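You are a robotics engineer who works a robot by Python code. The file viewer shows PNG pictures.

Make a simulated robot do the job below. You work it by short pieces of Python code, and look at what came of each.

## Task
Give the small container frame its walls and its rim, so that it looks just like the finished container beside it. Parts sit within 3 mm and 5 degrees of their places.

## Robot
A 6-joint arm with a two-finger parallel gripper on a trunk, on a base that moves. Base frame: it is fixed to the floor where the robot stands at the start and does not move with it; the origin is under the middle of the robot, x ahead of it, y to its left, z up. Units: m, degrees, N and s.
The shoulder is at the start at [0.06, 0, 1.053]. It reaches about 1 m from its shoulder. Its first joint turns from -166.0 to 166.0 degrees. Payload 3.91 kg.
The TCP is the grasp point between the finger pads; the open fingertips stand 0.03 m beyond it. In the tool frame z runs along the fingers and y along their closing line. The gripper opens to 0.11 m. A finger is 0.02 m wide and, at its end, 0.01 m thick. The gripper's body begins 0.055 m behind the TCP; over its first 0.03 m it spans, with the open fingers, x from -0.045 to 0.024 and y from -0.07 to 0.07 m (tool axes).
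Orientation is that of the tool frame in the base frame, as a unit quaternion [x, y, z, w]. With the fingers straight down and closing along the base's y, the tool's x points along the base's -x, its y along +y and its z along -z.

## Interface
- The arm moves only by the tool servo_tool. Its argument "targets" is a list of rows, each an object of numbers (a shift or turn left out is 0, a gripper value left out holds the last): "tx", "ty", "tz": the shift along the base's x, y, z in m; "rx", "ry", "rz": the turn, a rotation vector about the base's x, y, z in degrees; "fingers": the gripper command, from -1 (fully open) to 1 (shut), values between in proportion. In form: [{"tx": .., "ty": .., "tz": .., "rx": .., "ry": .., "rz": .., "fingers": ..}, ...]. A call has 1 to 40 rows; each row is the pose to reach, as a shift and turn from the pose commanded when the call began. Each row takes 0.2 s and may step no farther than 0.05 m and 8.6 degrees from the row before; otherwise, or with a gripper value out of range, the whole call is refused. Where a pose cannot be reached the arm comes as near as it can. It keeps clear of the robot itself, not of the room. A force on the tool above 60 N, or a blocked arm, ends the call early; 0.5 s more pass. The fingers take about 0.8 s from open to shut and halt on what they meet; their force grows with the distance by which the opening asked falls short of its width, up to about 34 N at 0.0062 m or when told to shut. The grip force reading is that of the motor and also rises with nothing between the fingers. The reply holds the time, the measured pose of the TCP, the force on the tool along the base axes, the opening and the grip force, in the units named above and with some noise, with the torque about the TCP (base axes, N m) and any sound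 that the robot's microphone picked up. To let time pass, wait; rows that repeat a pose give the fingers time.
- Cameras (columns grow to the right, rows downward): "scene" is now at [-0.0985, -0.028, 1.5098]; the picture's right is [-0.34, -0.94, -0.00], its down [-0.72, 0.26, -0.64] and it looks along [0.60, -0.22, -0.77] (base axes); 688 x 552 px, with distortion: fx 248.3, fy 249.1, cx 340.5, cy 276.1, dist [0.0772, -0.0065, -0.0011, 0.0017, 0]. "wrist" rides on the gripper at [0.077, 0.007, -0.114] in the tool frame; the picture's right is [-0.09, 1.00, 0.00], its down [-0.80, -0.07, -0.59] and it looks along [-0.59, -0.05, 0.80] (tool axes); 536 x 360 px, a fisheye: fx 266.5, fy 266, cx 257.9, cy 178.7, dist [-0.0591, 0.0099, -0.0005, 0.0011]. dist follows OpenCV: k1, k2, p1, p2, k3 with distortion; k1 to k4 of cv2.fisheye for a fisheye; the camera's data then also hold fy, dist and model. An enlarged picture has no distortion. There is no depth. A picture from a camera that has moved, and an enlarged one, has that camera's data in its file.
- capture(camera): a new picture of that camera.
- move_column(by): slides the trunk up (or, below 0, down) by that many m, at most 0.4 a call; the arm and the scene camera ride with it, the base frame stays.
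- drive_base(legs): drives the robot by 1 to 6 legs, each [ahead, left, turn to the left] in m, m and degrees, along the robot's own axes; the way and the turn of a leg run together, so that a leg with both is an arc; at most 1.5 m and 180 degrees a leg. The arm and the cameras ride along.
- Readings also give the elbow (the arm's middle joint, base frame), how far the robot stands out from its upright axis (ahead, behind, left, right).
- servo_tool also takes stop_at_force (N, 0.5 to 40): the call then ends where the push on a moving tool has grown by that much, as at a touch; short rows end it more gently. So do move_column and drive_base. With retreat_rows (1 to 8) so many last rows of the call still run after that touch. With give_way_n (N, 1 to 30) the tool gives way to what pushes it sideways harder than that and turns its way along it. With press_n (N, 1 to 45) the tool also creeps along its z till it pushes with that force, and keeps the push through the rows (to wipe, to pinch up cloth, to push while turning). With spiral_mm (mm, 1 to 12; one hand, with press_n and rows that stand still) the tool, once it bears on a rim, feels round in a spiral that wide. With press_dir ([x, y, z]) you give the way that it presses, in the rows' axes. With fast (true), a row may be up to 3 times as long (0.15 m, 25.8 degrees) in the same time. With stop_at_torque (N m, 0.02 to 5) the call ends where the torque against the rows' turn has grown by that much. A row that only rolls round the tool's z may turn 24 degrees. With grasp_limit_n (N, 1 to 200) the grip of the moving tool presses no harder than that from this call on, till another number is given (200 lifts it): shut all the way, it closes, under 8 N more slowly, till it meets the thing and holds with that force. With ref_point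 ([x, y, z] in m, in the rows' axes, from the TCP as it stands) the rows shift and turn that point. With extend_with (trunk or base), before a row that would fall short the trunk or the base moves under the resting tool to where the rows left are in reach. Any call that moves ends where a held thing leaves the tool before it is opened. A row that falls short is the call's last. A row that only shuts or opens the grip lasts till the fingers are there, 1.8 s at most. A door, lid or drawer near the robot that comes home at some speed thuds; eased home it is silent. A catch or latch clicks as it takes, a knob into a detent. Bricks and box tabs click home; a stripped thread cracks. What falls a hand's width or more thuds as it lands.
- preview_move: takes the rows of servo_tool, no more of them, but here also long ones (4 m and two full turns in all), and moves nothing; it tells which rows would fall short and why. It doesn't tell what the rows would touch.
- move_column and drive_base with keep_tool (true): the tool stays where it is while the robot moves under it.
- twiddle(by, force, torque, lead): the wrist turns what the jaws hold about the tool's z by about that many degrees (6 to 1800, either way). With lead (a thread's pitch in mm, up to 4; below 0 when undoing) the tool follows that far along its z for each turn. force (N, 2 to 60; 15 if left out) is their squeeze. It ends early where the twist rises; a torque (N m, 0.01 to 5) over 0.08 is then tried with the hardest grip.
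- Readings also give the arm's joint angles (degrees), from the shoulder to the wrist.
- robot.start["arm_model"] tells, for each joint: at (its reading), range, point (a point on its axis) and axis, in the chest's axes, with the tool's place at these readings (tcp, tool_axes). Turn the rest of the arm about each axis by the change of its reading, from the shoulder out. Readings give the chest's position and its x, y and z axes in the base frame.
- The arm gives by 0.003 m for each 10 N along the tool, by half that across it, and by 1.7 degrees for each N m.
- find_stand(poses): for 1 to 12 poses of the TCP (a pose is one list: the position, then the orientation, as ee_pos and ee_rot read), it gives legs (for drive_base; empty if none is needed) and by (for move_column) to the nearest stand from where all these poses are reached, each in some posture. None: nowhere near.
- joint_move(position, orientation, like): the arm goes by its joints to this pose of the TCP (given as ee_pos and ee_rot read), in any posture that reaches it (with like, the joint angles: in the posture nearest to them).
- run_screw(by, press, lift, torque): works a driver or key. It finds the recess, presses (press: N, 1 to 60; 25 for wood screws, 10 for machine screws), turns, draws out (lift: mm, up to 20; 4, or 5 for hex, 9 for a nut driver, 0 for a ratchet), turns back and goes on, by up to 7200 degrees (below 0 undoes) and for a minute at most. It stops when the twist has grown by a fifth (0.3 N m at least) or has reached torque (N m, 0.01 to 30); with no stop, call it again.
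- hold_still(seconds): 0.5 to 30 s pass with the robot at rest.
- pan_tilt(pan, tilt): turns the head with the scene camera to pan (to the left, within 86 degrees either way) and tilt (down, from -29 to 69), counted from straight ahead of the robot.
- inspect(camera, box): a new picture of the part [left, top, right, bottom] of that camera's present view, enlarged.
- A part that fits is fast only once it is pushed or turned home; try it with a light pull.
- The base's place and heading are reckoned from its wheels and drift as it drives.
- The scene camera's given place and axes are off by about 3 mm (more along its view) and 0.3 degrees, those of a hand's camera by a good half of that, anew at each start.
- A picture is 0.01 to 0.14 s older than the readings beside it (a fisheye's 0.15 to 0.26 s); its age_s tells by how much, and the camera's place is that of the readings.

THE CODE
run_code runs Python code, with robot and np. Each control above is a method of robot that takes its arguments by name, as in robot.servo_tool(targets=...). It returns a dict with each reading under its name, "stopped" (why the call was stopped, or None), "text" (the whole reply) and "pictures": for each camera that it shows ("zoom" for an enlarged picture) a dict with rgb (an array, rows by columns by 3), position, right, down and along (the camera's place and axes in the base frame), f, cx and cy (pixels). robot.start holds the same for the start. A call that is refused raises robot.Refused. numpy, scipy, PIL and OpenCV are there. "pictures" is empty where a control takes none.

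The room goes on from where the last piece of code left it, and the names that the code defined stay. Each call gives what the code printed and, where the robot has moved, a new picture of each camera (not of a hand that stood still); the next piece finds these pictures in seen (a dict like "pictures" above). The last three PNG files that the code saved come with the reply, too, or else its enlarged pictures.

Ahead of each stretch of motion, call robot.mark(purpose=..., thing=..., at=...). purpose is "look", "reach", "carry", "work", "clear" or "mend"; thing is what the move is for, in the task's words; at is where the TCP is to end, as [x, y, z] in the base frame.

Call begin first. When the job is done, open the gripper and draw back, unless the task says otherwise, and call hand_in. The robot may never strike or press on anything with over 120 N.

Request:
begin()

```text
The code runs in /workdir/runs/start0.
time_s: 0.0
ee_pos: [0.0307, -0.4485, 1.1776]
ee_rot: [0.0, 1.0, 0.001, 0.0]
wrist_force: [-0.3, -0.2, -0.5]
moment: [-0.02, -0.05, 0.0]
grip_width: 0.1102
finger_force: 0.1
joint angles: [85.2, 18.8, 0.0, 78.1, 0.0, 83.1, -85.2]
elbow: [0.0683, -0.0915, 1.4771]
trunk travel left (down, up): [-0.468, 0.072]
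robot x, y, heading: [-0.0025, 0.0032, -0.1]
stands out: [0.28, 0.28, 0.28, 0.518]
chest position: [-0.0008, -0.0018, 1.0533]
chest axes: [[1.0, 0.0, 0.0005], [0.0, 1.0, 0.0013], [-0.0005, -0.0013, 1.0]]
head pan, tilt: [-19.8, 50.2]
at 0 s; pictures: scene, wrist
```

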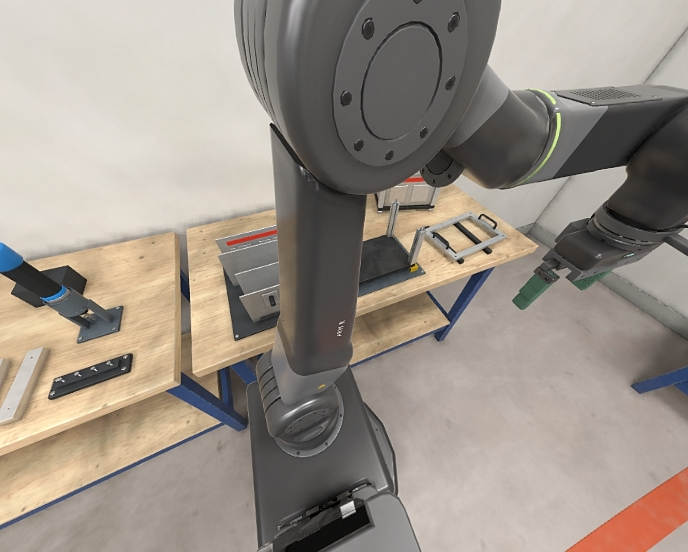

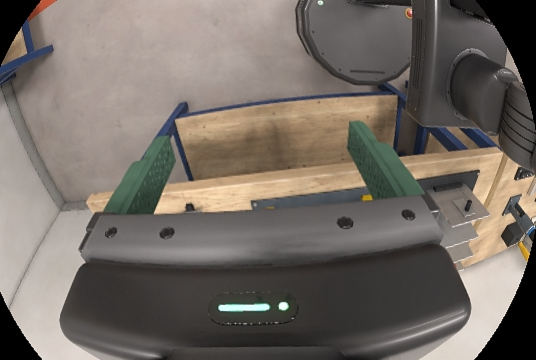

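```python
import json
print({k:v for k,v in robot.start.items() if k not in('pictures','text')})
for k,p in robot.start['pictures'].items():
    print(k,{a:b for a,b in p.items() if a!='rgb'})
r=robot.inspect(camera='scene',box=[350,150,550,310])
print(r['text'])
r=robot.inspect(camera='scene',box=[190,200,350,360])
```

```text
{'stopped': None, 'time_s': 0.0, 'ee_pos': [0.0307, -0.4485, 1.1776], 'ee_rot': [0.0, 1.0, 0.001, 0.0], 'wrist_force': [-0.3, -0.2, -0.5], 'moment': [-0.02, -0.05, 0.0], 'grip_width': 0.1102, 'finger_force': 0.1, 'joint angles': [85.2, 18.8, 0.0, 78.1, 0.0, 83.1, -85.2], 'elbow': [0.0683, -0.0915, 1.4771], 'trunk travel left (down, up)': [-0.468, 0.072], 'robot x, y, heading': [-0.0025, 0.0032, -0.1], 'stands out': [0.28, 0.28, 0.28, 0.518], 'chest position': [-0.0008, -0.0018, 1.0533], 'chest axes': [[1.0, 0.0, 0.0005], [0.0, 1.0, 0.0013], [-0.0005, -0.0013, 1.0]], 'head pan, tilt': [-19.8, 50.2], 'arm_model': {'at': [85.17, 18.81, 0.0, 78.07, 0.0, 83.11, -85.17], 'range': [[-164.0, 164.0], [-84.0, 118.0], [0.0, 0.0], [2.0, 152.0], [-164.0, 164.0], [-115.0, 115.0], [-172.0, 172.0]], 'point': [[0.0604, 0.0011, -0.1799], [0.0605, 0.0014, 0.0001], [0.0641, -0.0399, 0.1223], [0.0684, -0.0891, 0.4234], [0.0775, -0.1972, 0.3601], [0.0331, -0.4449, 0.3311], [0.033, -0.445, 0.2611]], 'axis': [[-0.0005, -0.0013, -1.0], [0.9965, 0.0842, -0.0006], [0.0, 0.0, 0.0], [0.9965, 0.0842, -0.0006], [0.0835, -0.9894, -0.1185], [0.9964, 0.0842, -0.0007], [-0.0005, -0.0015, -1.0]], 'slides': [False, False, False, False, False, False, False], 'tcp': [0.033, -0.4452, 0.1261], 'tool_axes': [[-1.0, 0.0, 0.0005], [0.0, 1.0, -0.0015], [-0.0005, -0.0015, -1.0]]}}
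scene {'position': array([-0.0985, -0.028 ,  1.5098]), 'right': array([-0.3389, -0.9408, -0.0014]), 'down': array([-0.7228,  0.2613, -0.6398]), 'along': array([ 0.6023, -0.2158, -0.7686]), 'f': 248.3, 'cx': 340.5, 'cy': 276.1, 'fy': 249.1, 'dist': array([ 0.0772, -0.0065, -0.0011,  0.0017,  0.    ]), 'model': 'radial', 'age_s': 0.046}
wrist {'position': array([-0.045 , -0.441 ,  1.2929]), 'right': array([8.650e-02, 9.962e-01, 5.000e-04]), 'down': array([ 0.8002, -0.0697,  0.5957]), 'along': array([ 0.5934, -0.0512, -0.8032]), 'f': 266.5, 'cx': 257.9, 'cy': 178.7, 'fy': 266.0, 'dist': array([-0.0591,  0.0099, -0.0005,  0.0011]), 'model': 'fisheye', 'age_s': 0.258}
3.49 times; it has an f, cx and cy of its own
at 0 s; pictures: 002_zoom.png, 003_zoom.png
```

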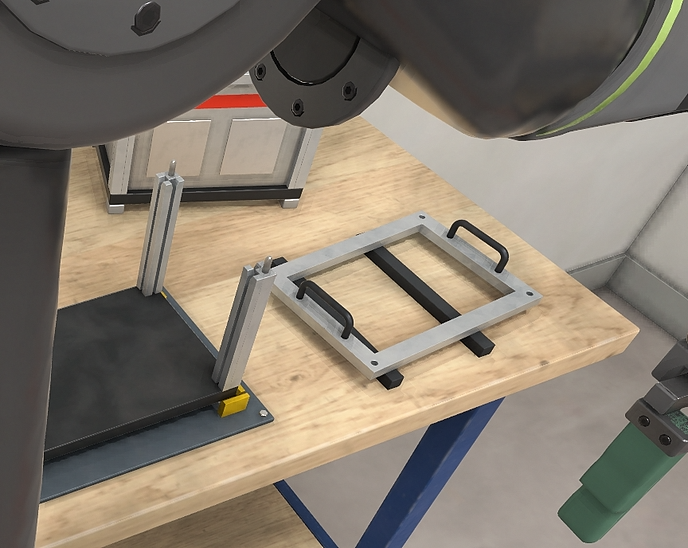

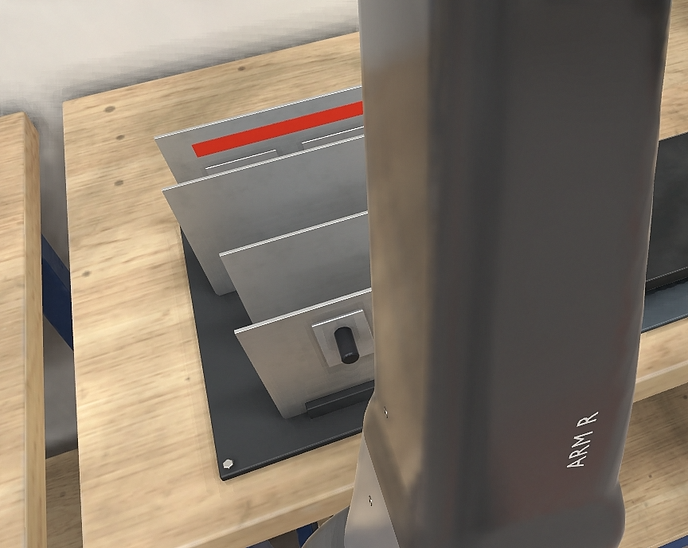

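```python
import cv2, numpy as np
from PIL import Image
from scipy.spatial.transform import Rotation as R
from scipy.optimize import least_squares
np.set_printoptions(precision=4,suppress=True,linewidth=150)
def camR(p):
    M=np.array([p['right'],p['down'],p['along']],float)
    u,s,vt=np.linalg.svd(M); return u@vt
def Kof(p): return np.array([[p['f'],0,p['cx']],[0,p.get('fy',p['f']),p['cy']],[0,0,1.]])
def ray(p,uv):
    uv=np.array(uv,float).reshape(-1,1,2);K=Kof(p)
    d=p.get('dist',None)
    if d is None: n=cv2.undistortPoints(uv,K,None)
    elif p.get('model')=='fisheye': n=cv2.fisheye.undistortPoints(uv,K,np.array(d,float))
    else: n=cv2.undistortPointsIter(uv,K,np.array(d,float),None,None,(3,100,1e-9))
    n=n.reshape(-1,2); v=np.c_[n,np.ones(len(n))]@camR(p)
    v/=np.linalg.norm(v,axis=1)[:,None]
    return v if len(v)>1 else v[0]
def proj(p,X):
    X=np.array(X,float).reshape(-1,3); c=(X-np.array(p['position']))@camR(p).T;K=Kof(p)
    d=p.get('dist',None)
    if d is None: o=cv2.projectPoints(c,np.zeros(3),np.zeros(3),K,None)[0]
    elif p.get('model')=='fisheye': o=cv2.fisheye.projectPoints(c.reshape(-1,1,3),np.zeros(3),np.zeros(3),K,np.array(d,float))[0]
    else: o=cv2.projectPoints(c,np.zeros(3),np.zeros(3),K,np.array(d,float))[0]
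    o=o.reshape(-1,2); return o if len(o)>1 else o[0]
def onz(p,uv,z):
    v=ray(p,uv);o=np.array(p['position']); return o+v*((z-o[2])/v[...,2])[...,None]
def tri(obs):
    A=np.zeros((3,3));b=np.zeros(3);L=[]
    for p,uv in obs:
        v=ray(p,uv);M=np.eye(3)-np.outer(v,v);A+=M;b+=M@np.array(p['position']);L.append((M,np.array(p['position'])))
    X=np.linalg.solve(A,b);return X,[round(1000*np.linalg.norm(M@(X-o)),1) for M,o in L]
S0=robot.start['pictures']['scene'];W0=robot.start['pictures']['wrist']
r=robot.inspect(camera='scene',box=[350,150,550,310]);Z1=r['pictures']['zoom'];print({a:b for a,b in Z1.items() if a!='rgb'})
r=robot.inspect(camera='wrist',box=[70,140,270,270]);ZW1=r['pictures']['zoom']
r=robot.inspect(camera='wrist',box=[336,130,536,270]);ZW2=r['pictures']['zoom']
print(tri([(Z1,(640,328)),(W0,(87,200))]))
```

```text
{'position': array([-0.0985, -0.028 ,  1.5098]), 'right': array([-0.3389, -0.9408, -0.0014]), 'down': array([-0.7228,  0.2613, -0.6398]), 'along': array([ 0.6023, -0.2158, -0.7686]), 'f': 866.7, 'cx': -19.9, 'cy': 430.0, 'age_s': 0.046}
(array([ 0.2905, -0.9012,  0.8794]), [np.float64(0.7), np.float64(0.7)])
at 0 s; pictures: 004_zoom.png, 005_zoom.png, 006_zoom.png
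```

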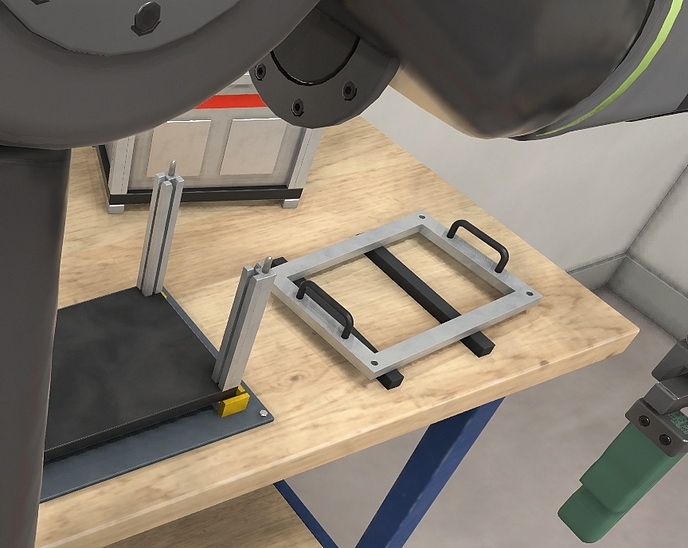

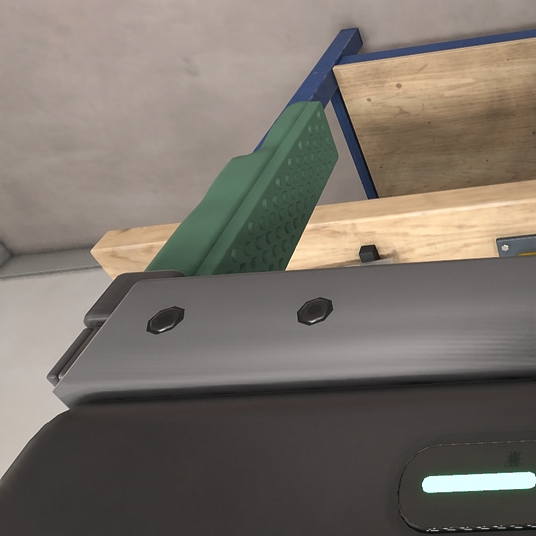

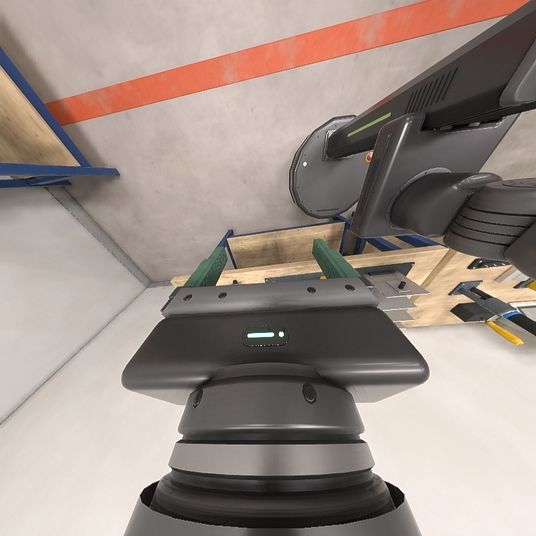

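```python
print(tri([(Z1,(640,328)),(ZW1,(108,231))]), tri([(Z1,(264,412)),(ZW1,(505,247))]))
zt=0.87
for n,uv in dict(plate_c=(273,420),post_r_near=(232,390),post_r_far=(152,292),fin_l=(115,213),fin_r=(292,208),rimbar1=(397,388),rimbar2=(488,356),corner=(640,328)).items(): print(n,onz(Z1,uv,zt))
r=robot.inspect(camera='scene',box=[190,200,350,360]);Z2=r['pictures']['zoom']
for n,uv in dict(rackc=(222,479),p1=(283,418),p3=(218,294),tablefar=(63,102)).items(): print(n,onz(Z2,uv,zt))
r=robot.inspect(camera='scene',box=[360,165,450,235])
r=robot.inspect(camera='scene',box=[390,190,450,280])
r=robot.inspect(camera='scene',box=[415,200,515,280])
```

```text
(array([ 0.2731, -0.8716,  0.8927]), [np.float64(9.3), np.float64(9.3)]) (array([ 0.3338, -0.4787,  0.8696]), [np.float64(3.0), np.float64(3.0)])
plate_c [ 0.3182 -0.4789  0.87  ]
post_r_near [ 0.3663 -0.4618  0.87  ]
post_r_far [ 0.5252 -0.4539  0.87  ]
fin_l [ 0.6694 -0.4776  0.87  ]
fin_r [ 0.605  -0.6848  0.87  ]
rimbar1 [ 0.3126 -0.6182  0.87  ]
rimbar2 [ 0.3181 -0.7347  0.87  ]
corner [ 0.2971 -0.9153  0.87  ]
rackc [0.2867 0.1402 0.87  ]
p1 [0.3261 0.0872 0.87  ]
p3 [0.4803 0.1276 0.87  ]
tablefar [0.8268 0.2714 0.87  ]
at 0 s; pictures: 008_zoom.png, 009_zoom.png, 010_zoom.png
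```

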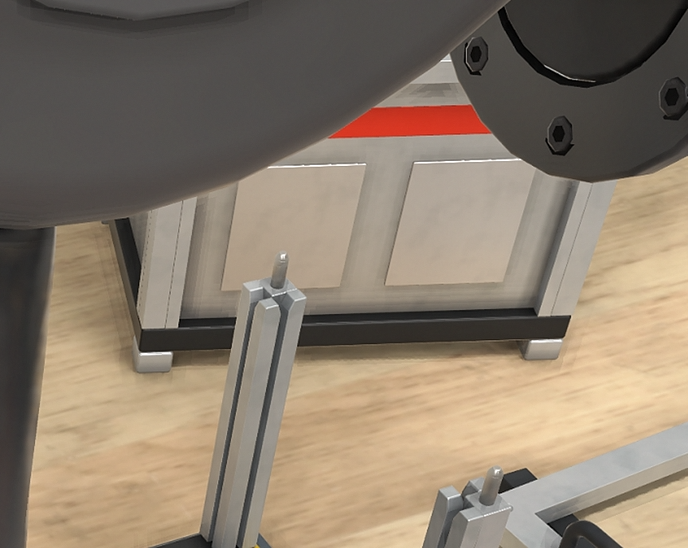

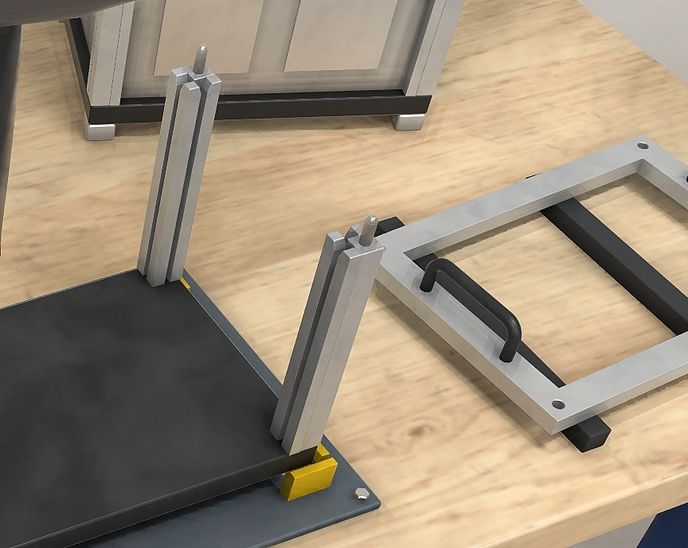

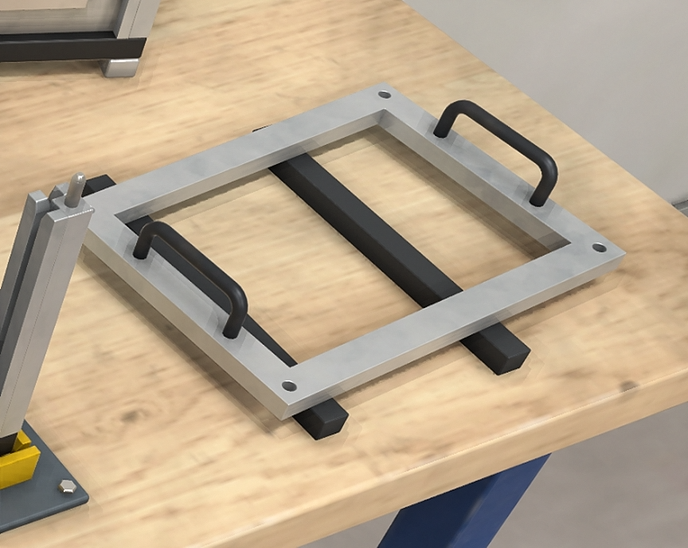

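```python
R0=R.from_quat([0,1,0,0])
def ori(psi): return R.from_euler('z',psi,degrees=True)*R0
def fcmd(w): return float(np.clip(1-2*w/0.11,-1,1))
class St: pass
st=St(); st.p=np.array(robot.start['ee_pos']); st.R=R.from_quat(robot.start['ee_rot']); st.f=-1.; st.last=robot.start
VIEWS={'S0':S0,'W0':W0}; POSE={'W0':(st.p.copy(),st.R)}
def show(r):
    print({k:r[k] for k in ('stopped','time_s','ee_pos','ee_rot','wrist_force','moment','grip_width','finger_force','joint angles','chest position') if k in r})
    for k in r:
        if k not in robot.start: print('  ',k,r[k])
def mkrows(wps,f=None,vmax=0.045,wmax=8.0,ease=True,fspan=(0,1)):
    # wps: list of (pos, Rotation); polyline with rounded corners, eased
    P=[st.p]+[np.array(w[0],float) for w in wps]; Q=[st.R]+[w[1] for w in wps]
    dp=[];dq=[]
    for i in range(len(P)-1):
        rv=(Q[i+1]*Q[i].inv()).as_rotvec()
        c=max(np.linalg.norm(P[i+1]-P[i])/vmax,np.degrees(np.linalg.norm(rv))/wmax,1e-6); dp.append(c);dq.append(rv)
    cum=np.r_[0,np.cumsum(dp)];T=cum[-1]
    if ease and T>1.2:
        n=int(np.ceil(T+1.0)); w=np.ones(n); w[0]=w[-1]=0.5
    else:
        n=max(1,int(np.ceil(T-1e-6))); w=np.ones(n)
    s=np.cumsum(w)/w.sum()*T; rows=[]
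    for k,u in enumerate(s):
        i=min(np.searchsorted(cum,u-1e-9)-1,len(dp)-1); i=max(i,0); a=(u-cum[i])/dp[i]
        p=P[i]+a*(P[i+1]-P[i]); q=R.from_rotvec(a*dq[i])*Q[i]
        d=p-st.p; rv=np.degrees((q*st.R.inv()).as_rotvec())
        row=dict(tx=d[0],ty=d[1],tz=d[2],rx=rv[0],ry=rv[1],rz=rv[2])
        if f is not None:
            b=np.clip(((k+1)/n-fspan[0])/(fspan[1]-fspan[0]),0,1); row['fingers']=st.f+b*(f-st.f)
        rows.append({k_:float(v) for k_,v in row.items()})
    return rows
def go(wps,f=None,vmax=0.045,wmax=8.0,ease=True,fspan=(0,1),hold=0,quiet=False,**kw):
    rows=mkrows(wps,f,vmax,wmax,ease,fspan); rows+= [dict(rows[-1]) for _ in range(hold)]
    r=robot.servo_tool(targets=rows,**kw); st.last=r
    if f is not None: st.f=f
    if r['stopped'] or 'press_n' in kw or 'give_way_n' in kw:
        st.p=np.array(r['ee_pos']); st.R=R.from_quat(r['ee_rot'])
    else: st.p=np.array(wps[-1][0],float); st.R=wps[-1][1]
    if not quiet: show(r)
    return r
def snap(name,cam='wrist'):
    r=robot.capture(camera=cam); p=r['pictures'][cam]; VIEWS[name]=p
    POSE[name]=(np.array(r.get('ee_pos',st.last['ee_pos'])),R.from_quat(r.get('ee_rot',st.last['ee_rot']))); return p
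def zoom(name,cam,box):
    r=robot.inspect(camera=cam,box=[int(b) for b in box]); p=r['pictures']['zoom']; VIEWS[name]=p
    POSE[name]=(np.array(r.get('ee_pos',st.last['ee_pos'])),R.from_quat(r.get('ee_rot',st.last['ee_rot']))); return p
wp=[([0.39,-0.35,1.20],ori(-10))]
print(robot.preview_move(targets=mkrows(wp))['text'])
robot.mark(purpose='reach',thing='wall panels in the rack',at=[0.39,-0.35,1.20])
r=go(wp,f=fcmd(0.04))
print(r['text'])
```

```text
every row is in reach
{'stopped': None, 'time_s': 2.5, 'ee_pos': [0.3923, -0.349, 1.2008], 'ee_rot': [0.087, 0.996, 0.0, 0.001], 'wrist_force': [0.7, 0.0, 0.4], 'moment': [0.04, -0.01, 0.01], 'grip_width': 0.0402, 'finger_force': 0.1, 'joint angles': [38.5, 22.4, 0.0, 69.8, 0.0, 87.7, -28.7], 'chest position': [-0.0001, -0.0016, 1.0541]}
   joints allow a turn about the tool's z of [200.0, -140.0]
time_s: 2.5
ee_pos: [0.3923, -0.349, 1.2008]
ee_rot: [0.087, 0.996, 0.0, 0.001]
wrist_force: [0.7, 0.0, 0.4]
moment: [0.04, -0.01, 0.01]
grip_width: 0.0402
finger_force: 0.1
joint angles: [38.5, 22.4, 0.0, 69.8, 0.0, 87.7, -28.7]
elbow: [0.1515, -0.0745, 1.4677]
joints allow a turn about the tool's z of: [200.0, -140.0]
trunk travel left (down, up): [-0.468, 0.072]
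robot x, y, heading: [-0.0025, 0.0032, -0.1]
stands out: [0.479, 0.28, 0.28, 0.408]
chest position: [-0.0001, -0.0016, 1.0541]
chest axes: [[1.0, 0.0, -0.0005], [0.0, 1.0, 0.001], [0.0005, -0.001, 1.0]]
head pan, tilt: [-19.8, 50.2]
at 2 s; pictures: scene, wrist
```

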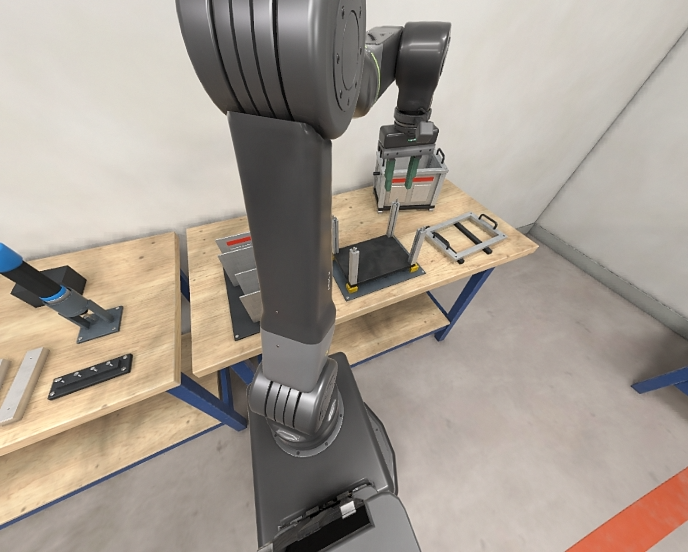

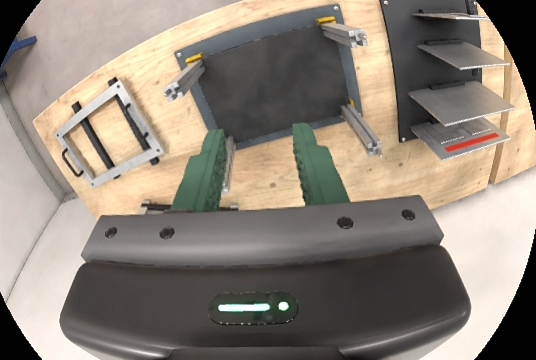

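```python
snap('W1');snap('S1','scene')
zoom('S1fin','scene',[362,130,462,220])
zoom('S1fr','scene',[325,195,435,305])
zoom('W1rack','wrist',[380,10,515,165])
```

```text
at 2 s; pictures: 016_zoom.png, 017_zoom.png, 018_zoom.png
```

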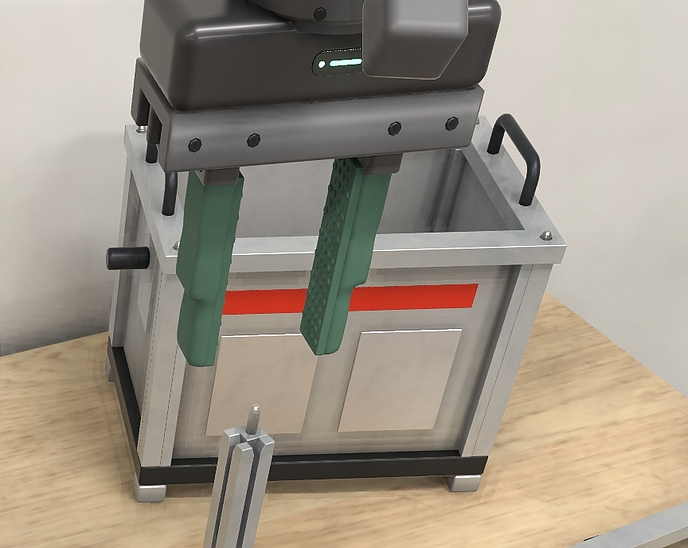

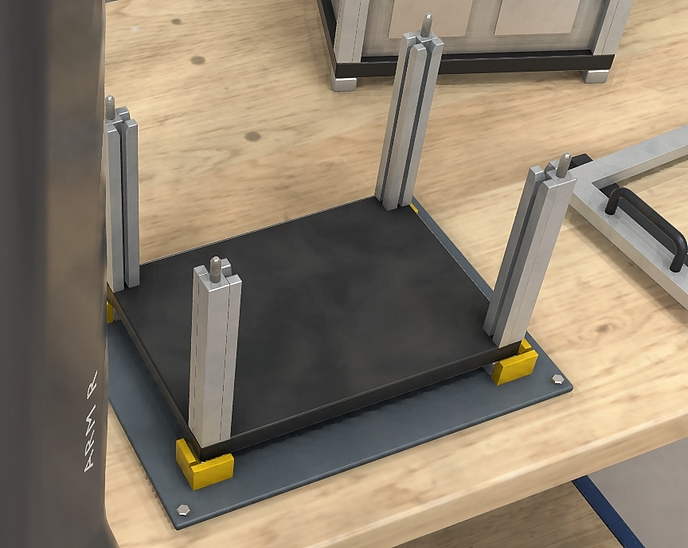

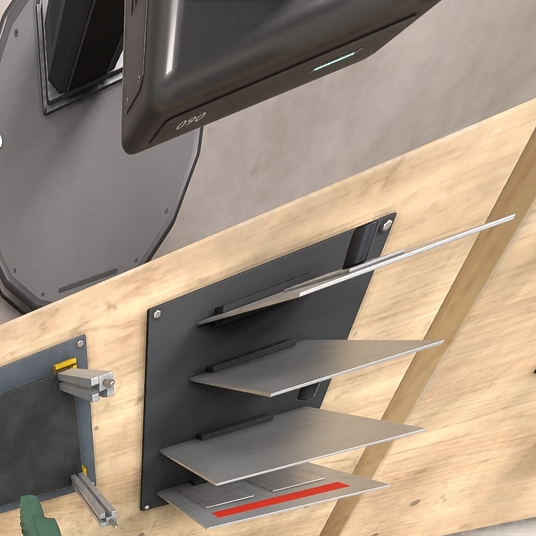

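```python
zoom('W1nr','wrist',[155,45,215,105])
zoom('W1nl','wrist',[313,0,373,60])
zoom('W1fl','wrist',[330,100,390,160])
```

```text
at 2 s; pictures: 019_zoom.png, 020_zoom.png, 021_zoom.png
```

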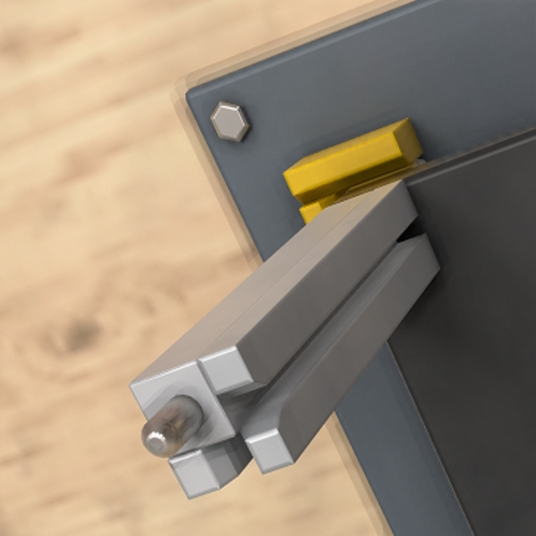

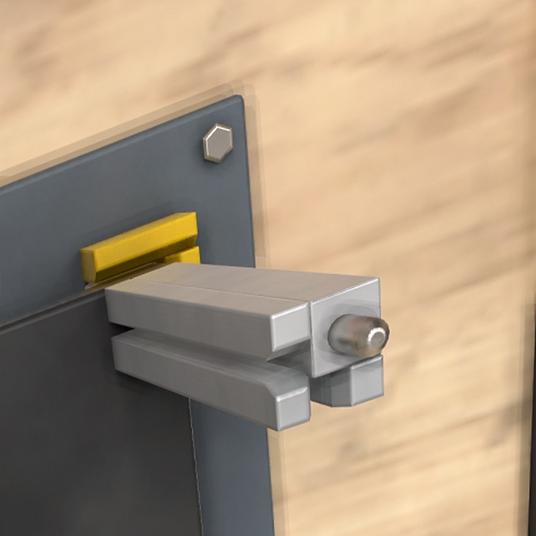

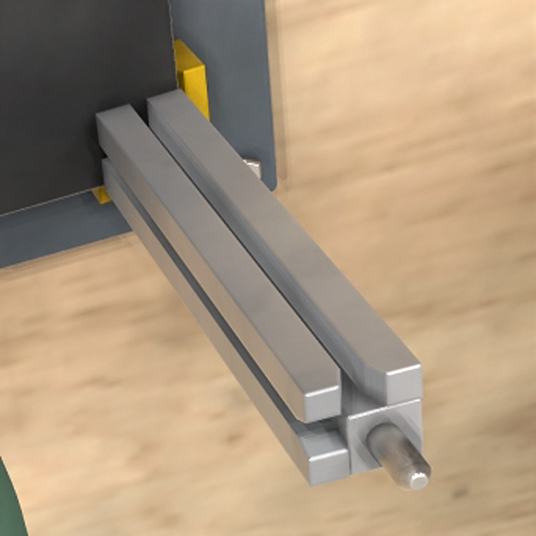

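```python
zoom('W1p12','wrist',[410,0,500,85])
zoom('W1p34','wrist',[405,75,510,165])
zoom('W1rim','wrist',[45,70,175,200])
```

```text
at 2 s; pictures: 022_zoom.png, 023_zoom.png, 024_zoom.png
```

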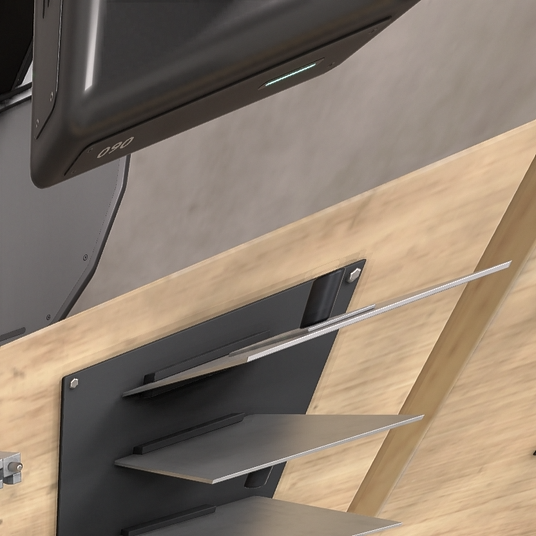

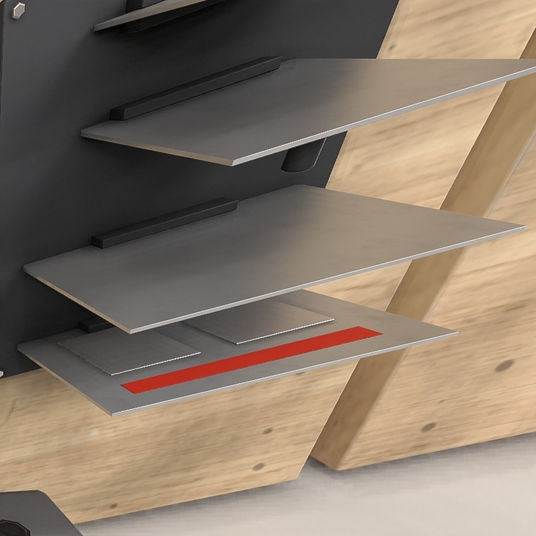

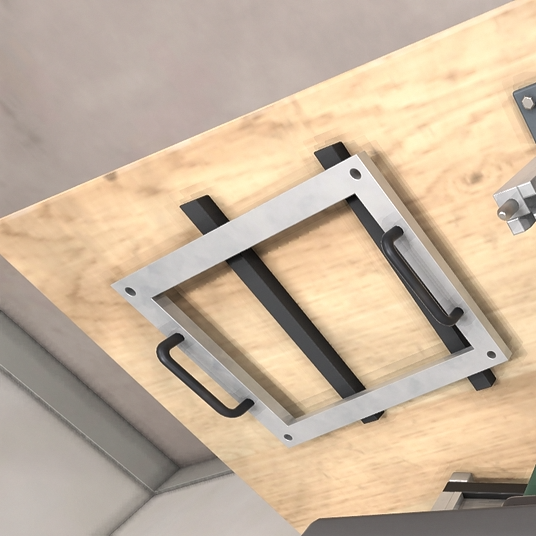

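```python
zoom('S1a','scene',[325,210,375,260])
zoom('S1b','scene',[385,195,435,245])
zoom('W1fr','wrist',[205,135,265,195])
```

```text
at 2 s; pictures: 025_zoom.png, 026_zoom.png, 027_zoom.png
```

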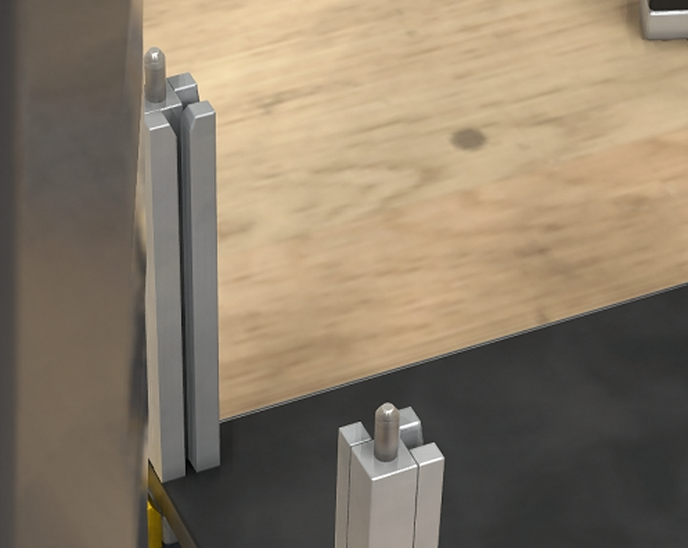

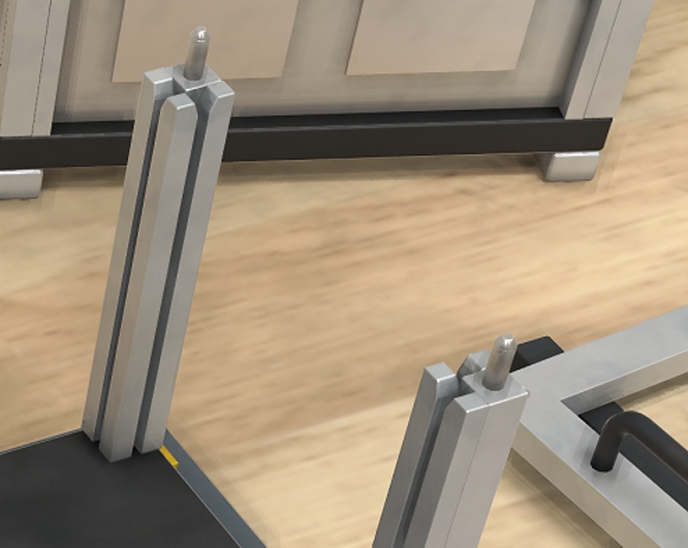

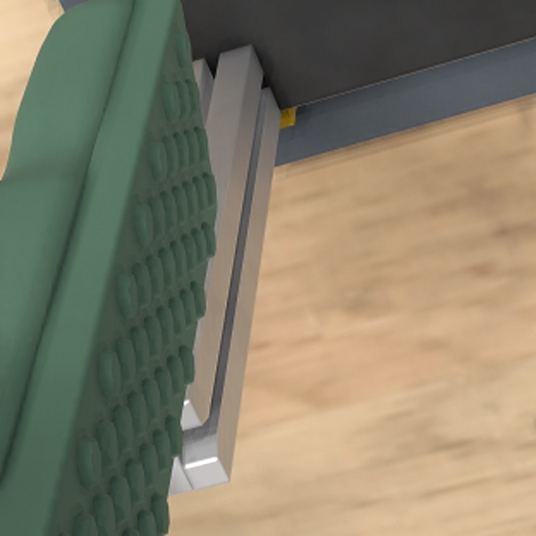

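```python
V=VIEWS
V['Z2']=Z2;V['Z1']=Z1
print('pin NR',tri([(V['S1b'],(506,339)),(V['W1nr'],(156,441))]))
print('pin NL',tri([(V['S1a'],(388,406)),(V['W1nl'],(377,337))]))
print('pin FL',tri([(V['S1a'],(155,51)),(V['W1fl'],(418,480))]))
print('post NR top outer',tri([(V['S1b'],(529,391)),(V['W1nr'],(130,385))]))
print('post NL top outer',tri([(V['S1a'],(371,476)),(V['W1nl'],(380,278))]))
print('bolt NR',tri([(V['S1fr'],(558,378)),(V['W1nr'],(227,122))]))
print('bolt NL',tri([(V['S1fr'],(184,510)),(V['W1nl'],(219,143))]))
print('NL foot',tri([(V['S1fr'],(229,438)),(V['W1nl'],(106,290))]))
print('FL foot',tri([(V['S1a'],(219,466)),(V['W1fl'],(96,114))]))
for n,a,b in [('p1',(235,330),(514,216)),('p2',(220,254),(443,342)),('p3',(162,190),(424,428)),('p4',(155,138),(390,485))]:
    print(n,tri([(Z2,a),(V['W1rack'],b)]))
for n,a,b in [('rNL',(374,363),(356,174)),('rNR',(530,294),(130,291)),('rFR',(422,217),(288,437))]:
    print(n,tri([(Z1,a),(V['W1rim'],b)]))
```

```text
pin NR (array([ 0.376 , -0.4597,  1.0298]), [np.float64(3.4), np.float64(3.4)])
pin NL (array([ 0.3595, -0.2261,  1.0398]), [np.float64(5.2), np.float64(5.2)])
pin FL (array([ 0.514 , -0.2185,  1.0424]), [np.float64(5.7), np.float64(5.7)])
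post NR top outer (array([ 0.3692, -0.4665,  1.0151]), [np.float64(3.8), np.float64(3.8)])
post NL top outer (array([ 0.3527, -0.2196,  1.0238]), [np.float64(5.0), np.float64(5.0)])
bolt NR (array([ 0.3481, -0.4891,  0.8448]), [np.float64(4.2), np.float64(4.2)])
bolt NL (array([ 0.3305, -0.1996,  0.8526]), [np.float64(6.1), np.float64(6.1)])
NL foot (array([ 0.3547, -0.2395,  0.8805]), [np.float64(5.6), np.float64(5.6)])
FL foot (array([ 0.5053, -0.2318,  0.8818]), [np.float64(6.3), np.float64(6.3)])
p1 (array([0.333 , 0.0907, 0.9966]), [np.float64(4.8), np.float64(4.8)])
p2 (array([0.4129, 0.0949, 0.9968]), [np.float64(5.5), np.float64(5.5)])
p3 (array([0.502 , 0.1342, 0.9962]), [np.float64(4.7), np.float64(4.7)])
p4 (array([0.571 , 0.1368, 0.9981]), [np.float64(5.8), np.float64(5.8)])
rNL (array([ 0.3588, -0.6261,  0.857 ]), [np.float64(3.0), np.float64(3.0)])
rNR (array([ 0.3927, -0.8647,  0.8528]), [np.float64(1.0), np.float64(1.0)])
rFR (array([ 0.5627, -0.8542,  0.8427]), [np.float64(1.2), np.float64(1.2)])
at 2 s; pictures: none, as the robot has not moved
```

```python
wp=[([0.48,-0.17,1.21],ori(-75))]
print(robot.preview_move(targets=mkrows(wp))['text'])
robot.mark(purpose='reach',thing='long wall in the rack',at=[0.48,-0.17,1.21])
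r=go(wp,f=fcmd(0.03))
snap('W2');snap('S2','scene')
zoom('S2fin','scene',[362,130,462,220])
```

```text
every row is in reach
{'stopped': None, 'time_s': 6.2, 'ee_pos': [0.4814, -0.1686, 1.2122], 'ee_rot': [0.608, 0.794, -0.001, -0.001], 'wrist_force': [0.5, -0.3, -0.9], 'moment': [-0.02, -0.02, -0.02], 'grip_width': 0.0301, 'finger_force': 0.1, 'joint angles': [13.6, 18.6, 0.0, 72.9, 0.0, 88.6, 61.4], 'chest position': [0.0012, -0.0007, 1.0529]}
   joints allow a turn about the tool's z of [110.0, -230.0]
at 6 s; pictures: scene, wrist, 032_zoom.png
```

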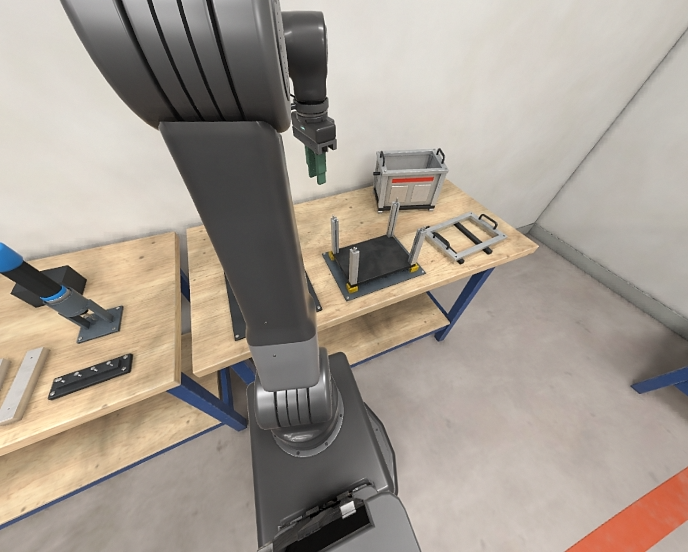

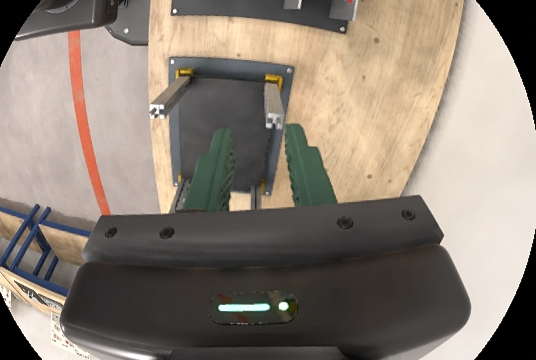

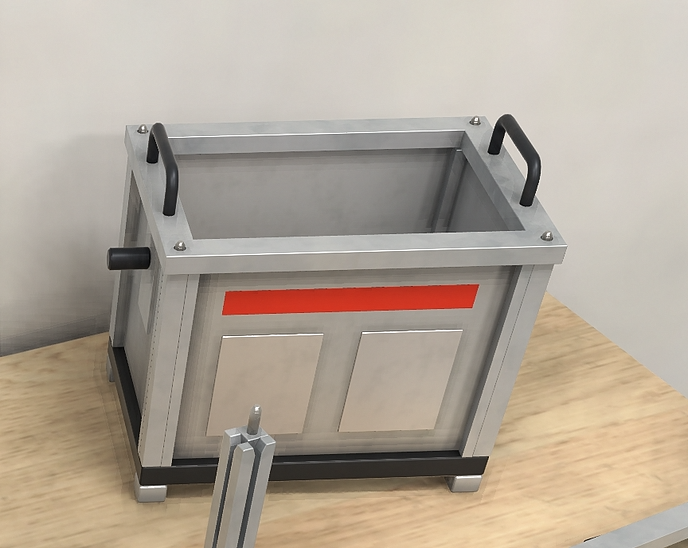

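```python
zoom('W2nl','wrist',[142,60,202,120])
zoom('W2fl','wrist',[245,70,305,130])
zoom('W2far','wrist',[165,140,280,215])
```

```text
at 6 s; pictures: 034_zoom.png, 035_zoom.png, 036_zoom.png
```

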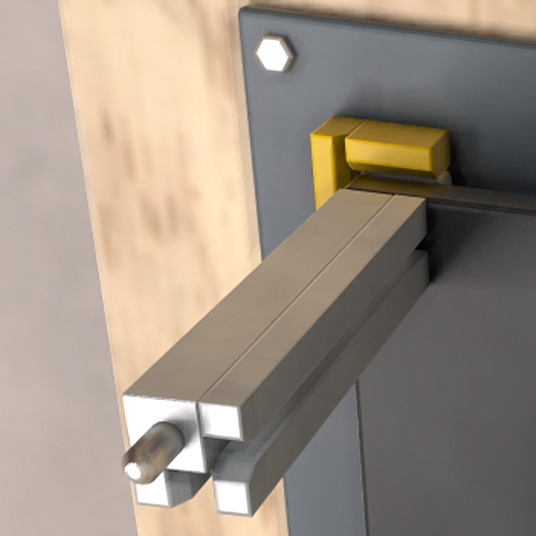

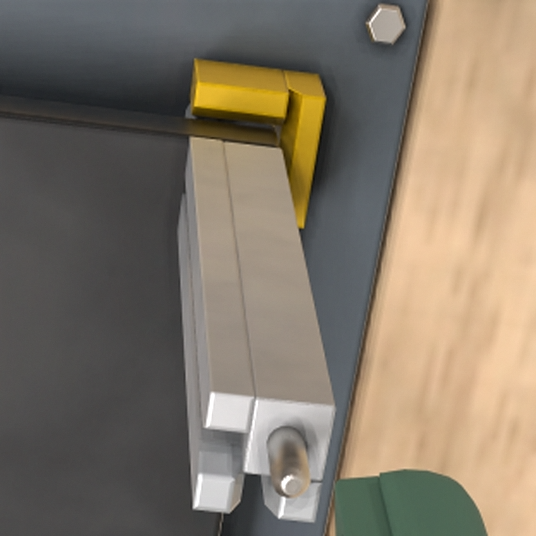

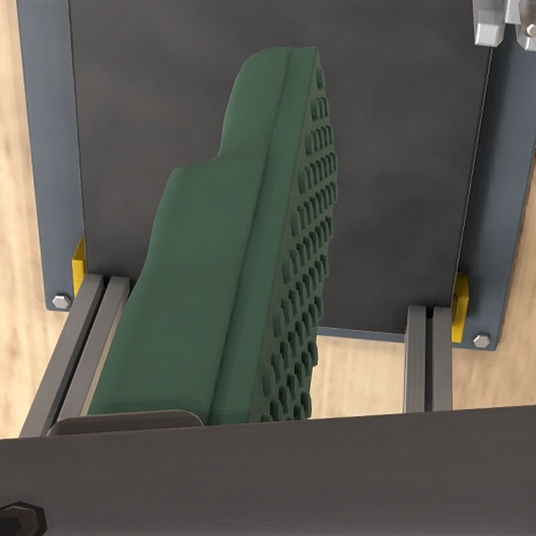

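```python
zoom('W2rack','wrist',[160,0,370,70])
zoom('S2finL','scene',[365,142,415,212])
zoom('S2finR','scene',[408,140,458,190])
```

```text
at 6 s; pictures: 037_zoom.png, 038_zoom.png, 039_zoom.png
```

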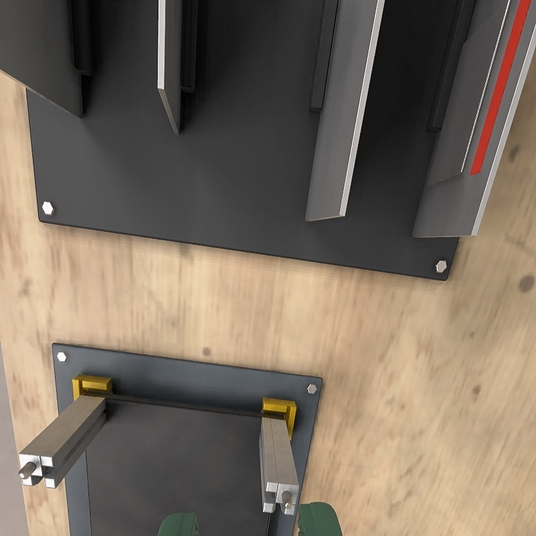

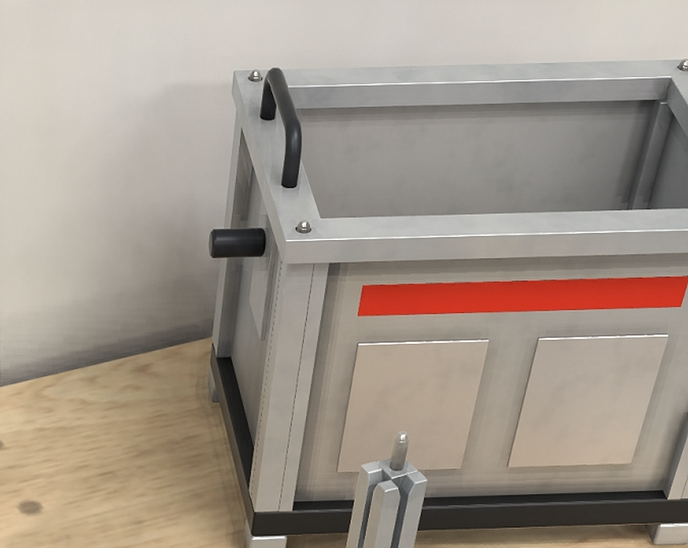

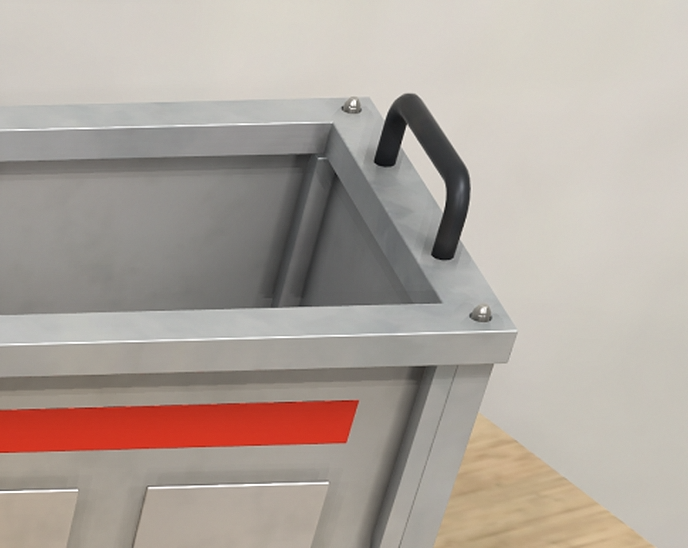

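```python
for k in V:
    if k.startswith('W'):
        p=V[k];pp,q=POSE[k]; print(k,q.inv().apply(p['position']-pp),p['f'],p['age_s'])
OBS={
'pinNR':[('S1b',506,339),('W1nr',156,441)],
'pinNL':[('S1a',388,406),('W1nl',377,337),('W2nl',133,470)],
'pinFL':[('S1a',155,51),('W1fl',418,480),('W2fl',290,485)],
'NLtop':[('S1a',371,476),('W1nl',380,278),('W2nl',123,395)],
'NRtop':[('S1b',529,391),('W1nr',130,385)],
'NLfoot':[('S1fr',229,438),('W1nl',106,290)],
'FLfoot':[('S1a',219,466),('W1fl',96,114)],
'FLlipA':[('W1fl',420,365),('W2fl',210,391),('S1a',147,127)],
'boltNR':[('S1fr',558,378),('W1nr',227,122),('W2far',61,301)],
'boltNL':[('S1fr',184,510),('W1nl',219,143),('W2nl',273,53)],
'rackNR':[('W1p12',74,383),('W2rack',47,208)],
'rackFR':[('W1rack',147,507),('W2rack',441,266)],
'rackNL':[('W1p12',355,273),('Z2',228,464)],
'p2R':[('W1p34',234,163),('W2rack',162,87)],
'p3R':[('W1p34',131,331),('W2rack',343,214)],
'p4R':[('W1p34',112,414),('W2rack',474,235)],
'p1L':[('Z2',235,330),('W1p12',511,263)],
'p2L':[('Z2',220,254),('W1p12',424,417)],
'p3L':[('Z2',162,190),('W1p34',526,227)],
'p4L':[('Z2',155,138),('W1p34',459,332)],
'rNL':[('Z1',374,363),('W1rim',356,174)],
'rNR':[('Z1',530,294),('W1rim',130,291)],
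'rFR':[('Z1',422,217),('W1rim',288,437)],
}
def grp(k): return k[:2] if k[0]=='W' and not k[2:3].isdigit() else (k[:3] if k[0]=='W' else 'S')
CAL={'w':np.zeros(6),'s':np.zeros(6)}
def corr(k,cw=None,cs=None,dv=None):
    p=dict(V[k]); M=camR(p)
    c=(CAL['w'] if cw is None else cw) if k[0]=='W' else (CAL['s'] if cs is None else cs)
    pos=np.array(p['position'])+M.T@c[:3]; M=(R.from_matrix(M.T)*R.from_rotvec(c[3:])).as_matrix().T
    if dv is not None: pos=pos+dv[:3]; M=(R.from_rotvec(dv[3:])*R.from_matrix(M.T)).as_matrix().T
    p['position']=pos;p['right'],p['down'],p['along']=M; return p
def pj(p,X):
    c=(np.array(X)-p['position'])@np.array([p['right'],p['down'],p['along']]).T
    if p.get('dist') is None: return np.stack([p['f']*c[...,0]/c[...,2]+p['cx'],p['f']*c[...,1]/c[...,2]+p['cy']],-1)
    return proj(p,X)
DV={}
def BA(OBS,sp=0.0004,sr=0.0008,verbose=True,extra=None):
    names=list(OBS); gs=sorted({grp(o[0]) for n in names for o in OBS[n] if o[0][0]=='W'})
    X0=np.array([tri([(corr(o[0]),o[1:]) for o in OBS[n]])[0] for n in names])
    ks=sorted({o[0] for n in names for o in OBS[n]})
    def res(x,det=False):
        cw,cs=x[:6],x[6:12];dv={g:x[12+6*i:18+6*i] for i,g in enumerate(gs)};X=x[12+6*len(gs):].reshape(-1,3)
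        C={k:corr(k,cw,cs,dv.get(grp(k))) for k in ks}
        e=[(pj(C[o[0]],X[i])-o[1:])/1.5 for i,n in enumerate(names) for o in OBS[n]]
        if det: return e
        pr=[cw[:3]/0.002,cw[3:]/0.0035,cs[:3]/0.004,cs[3:]/0.006]+[np.r_[d[:3]/sp,d[3:]/sr] for d in dv.values()]
        if extra: pr.append(extra(dict(zip(names,X))))
        return np.concatenate(e+pr)
    s=least_squares(res,np.r_[CAL['w'],CAL['s'],np.zeros(6*len(gs)),X0.ravel()],loss='soft_l1',f_scale=2,x_scale=0.001)
    x=s.x;CAL['w']=x[:6];CAL['s']=x[6:12];X=x[12+6*len(gs):].reshape(-1,3)
    for i,g in enumerate(gs): DV[g]=x[12+6*i:18+6*i]
    cov=np.linalg.inv(s.jac.T@s.jac);sd=np.sqrt(np.diag(cov))
    print('wrist',x[:3]*1e3,np.degrees(x[3:6]),'sd',sd[:3]*1e3,np.degrees(sd[3:6]));print('scene',x[6:9]*1e3,np.degrees(x[9:12]))
    for g in gs: print(g,DV[g][:3]*1e3,np.degrees(DV[g][3:]))
    e=res(x,True);j=0;sdX=sd[12+6*len(gs):].reshape(-1,3)
    for i,n in enumerate(names):
        m=len(OBS[n])
        if verbose: print(n,X[i],np.round(sdX[i]*1e3,1),[round(1.5*float(np.linalg.norm(a)),1) for a in e[j:j+m]])
        j+=m
    return dict(zip(names,X))
PT=BA(OBS)
```

```text
W0 [ 0.0757  0.0077 -0.1153] 266.5 0.258
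W1 [ 0.0773  0.0073 -0.1156] 266.5 0.253
W1rack [ 0.0773  0.0073 -0.1156] 256.7 0.253
W1nr [ 0.0773  0.0073 -0.1156] 1712.9 0.253
W1nl [ 0.0773  0.0073 -0.1156] 1269.5 0.253
W1fl [ 0.0773  0.0073 -0.1156] 1824.1 0.253
W1p12 [ 0.0773  0.0073 -0.1156] 313.0 0.253
W1p34 [ 0.0773  0.0073 -0.1156] 483.8 0.253
W1rim [ 0.0773  0.0073 -0.1156] 601.4 0.253
W1fr [ 0.0773  0.0073 -0.1156] 1999.5 0.253
W2 [ 0.0766  0.0074 -0.1146] 266.5 0.228
W2nl [ 0.0766  0.0074 -0.1146] 1777.4 0.228
W2fl [ 0.0766  0.0074 -0.1146] 1999.5 0.228
W2far [ 0.0766  0.0074 -0.1146] 1181.5 0.228
W2rack [ 0.0766  0.0074 -0.1146] 507.2 0.228
wrist [ 0.4667 -1.267  -0.7678] [ 0.1664  0.0664 -0.0684] sd [0.9597 1.6182 1.6613] [0.1373 0.1171 0.1435]
scene [-3.2308 -2.3381  1.2621] [ 0.3143 -0.3323  0.0695]
W1 [-0.0827 -0.0056 -0.2765] [-0.0023  0.0263  0.0082]
W2 [ 0.0485 -0.014   0.2709] [-0.0141 -0.012  -0.0033]
pinNR [ 0.3726 -0.449   1.043 ] [1.2 1.3 2.9] [1.2, 0.7]
pinNL [ 0.3599 -0.2229  1.0446] [1.2 0.9 2.6] [0.6, 0.2, 0.2]
pinFL [ 0.5154 -0.2145  1.0448] [0.7 0.8 2.7] [1.3, 0.4, 0.3]
NLtop [ 0.3532 -0.2167  1.029 ] [1.2 1.  2.7] [0.7, 1.2, 1.5]
NRtop [ 0.3662 -0.4555  1.0284] [1.2 1.3 3. ] [1.4, 0.8]
NLfoot [ 0.3547 -0.2358  0.8891] [1.4 1.1 3.6] [0.2, 0.1]
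FLfoot [ 0.5041 -0.2278  0.889 ] [1.1 0.9 3.6] [0.6, 0.5]
FLlipA [ 0.5024 -0.2082  1.0292] [0.8 0.9 2.8] [1.6, 1.6, 2.2]
boltNR [ 0.3465 -0.4785  0.8605] [1.4 1.5 4. ] [0.6, 0.3, 0.6]
boltNL [ 0.3309 -0.1964  0.8619] [1.5 1.2 3.5] [1.2, 0.9, 0.6]
rackNR [ 0.3252 -0.0993  0.8644] [1.9 1.7 4.7] [0.3, 0.3]
rackFR [ 0.6159 -0.0829  0.8652] [2.4 1.8 6.7] [0.1, 0.1]
rackNL [0.3115 0.1419 0.8646] [2.1 2.9 3.7] [0.4, 0.4]
p2R [ 0.4211 -0.0436  1.0006] [1.3 1.7 3.1] [0.7, 0.7]
p3R [ 0.5151 -0.0732  1.0003] [1.2 1.5 3.3] [0.6, 0.5]
p4R [ 0.5843 -0.0697  1.0002] [1.3 1.5 3.5] [0.5, 0.3]
p1L [0.3331 0.0925 1.0015] [1.8 2.5 2.9] [0.3, 0.3]
p2L [0.4126 0.0972 1.0015] [1.8 2.6 3.1] [0.4, 0.4]
p3L [0.5022 0.1372 1.0013] [1.9 2.8 3.2] [0.4, 0.3]
p4L [0.5707 0.1402 1.0021] [2.1 2.9 3.3] [0.1, 0.1]
rNL [ 0.3556 -0.608   0.877 ] [1.9 3.3 5.1] [0.2, 0.1]
rNR [ 0.3867 -0.8328  0.8766] [2.4 5.9 5.6] [0.3, 0.2]
rFR [ 0.542  -0.8111  0.8769] [4.7 8.1 7.7] [0.1, 0.1]
at 6 s; pictures: none, as the robot has not moved
```

```python
c4=(PT['p4L']+PT['p4R'])/2
def yawL(a,b): d=a-b; return np.degrees(np.arctan2(-d[0],d[1]))
print(c4,[yawL(PT[f'p{i}L'],PT[f'p{i}R']) for i in (2,3,4)],yawL(PT['pinNL'],PT['pinNR']))
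tgt=np.array([c4[0],c4[1],1.085])
wp=[([0.56,-0.01,1.13],ori(-85)),(tgt,ori(-86.5))]
robot.mark(purpose='reach',thing='striped long wall',at=tgt.tolist())
r=go(wp)
snap('W3');snap('S3','scene')
```

```text
[0.5775 0.0352 1.0012] [np.float64(3.440502230736682), np.float64(3.487207635575592), np.float64(3.717552058517842)] 3.203294283852844
{'stopped': None, 'time_s': 8.8, 'ee_pos': [0.5779, 0.0354, 1.0843], 'ee_rot': [0.685, 0.729, 0.0, 0.0], 'wrist_force': [-0.3, -0.2, 0.3], 'moment': [-0.04, 0.02, 0.02], 'grip_width': 0.0301, 'finger_force': 0.0, 'joint angles': [-11.1, 32.0, 0.0, 75.1, 0.0, 72.8, 97.5], 'chest position': [0.0015, 0.0007, 1.0536]}
   joints allow a turn about the tool's z of [70.0, -270.0]
at 9 s; pictures: scene, wrist
```

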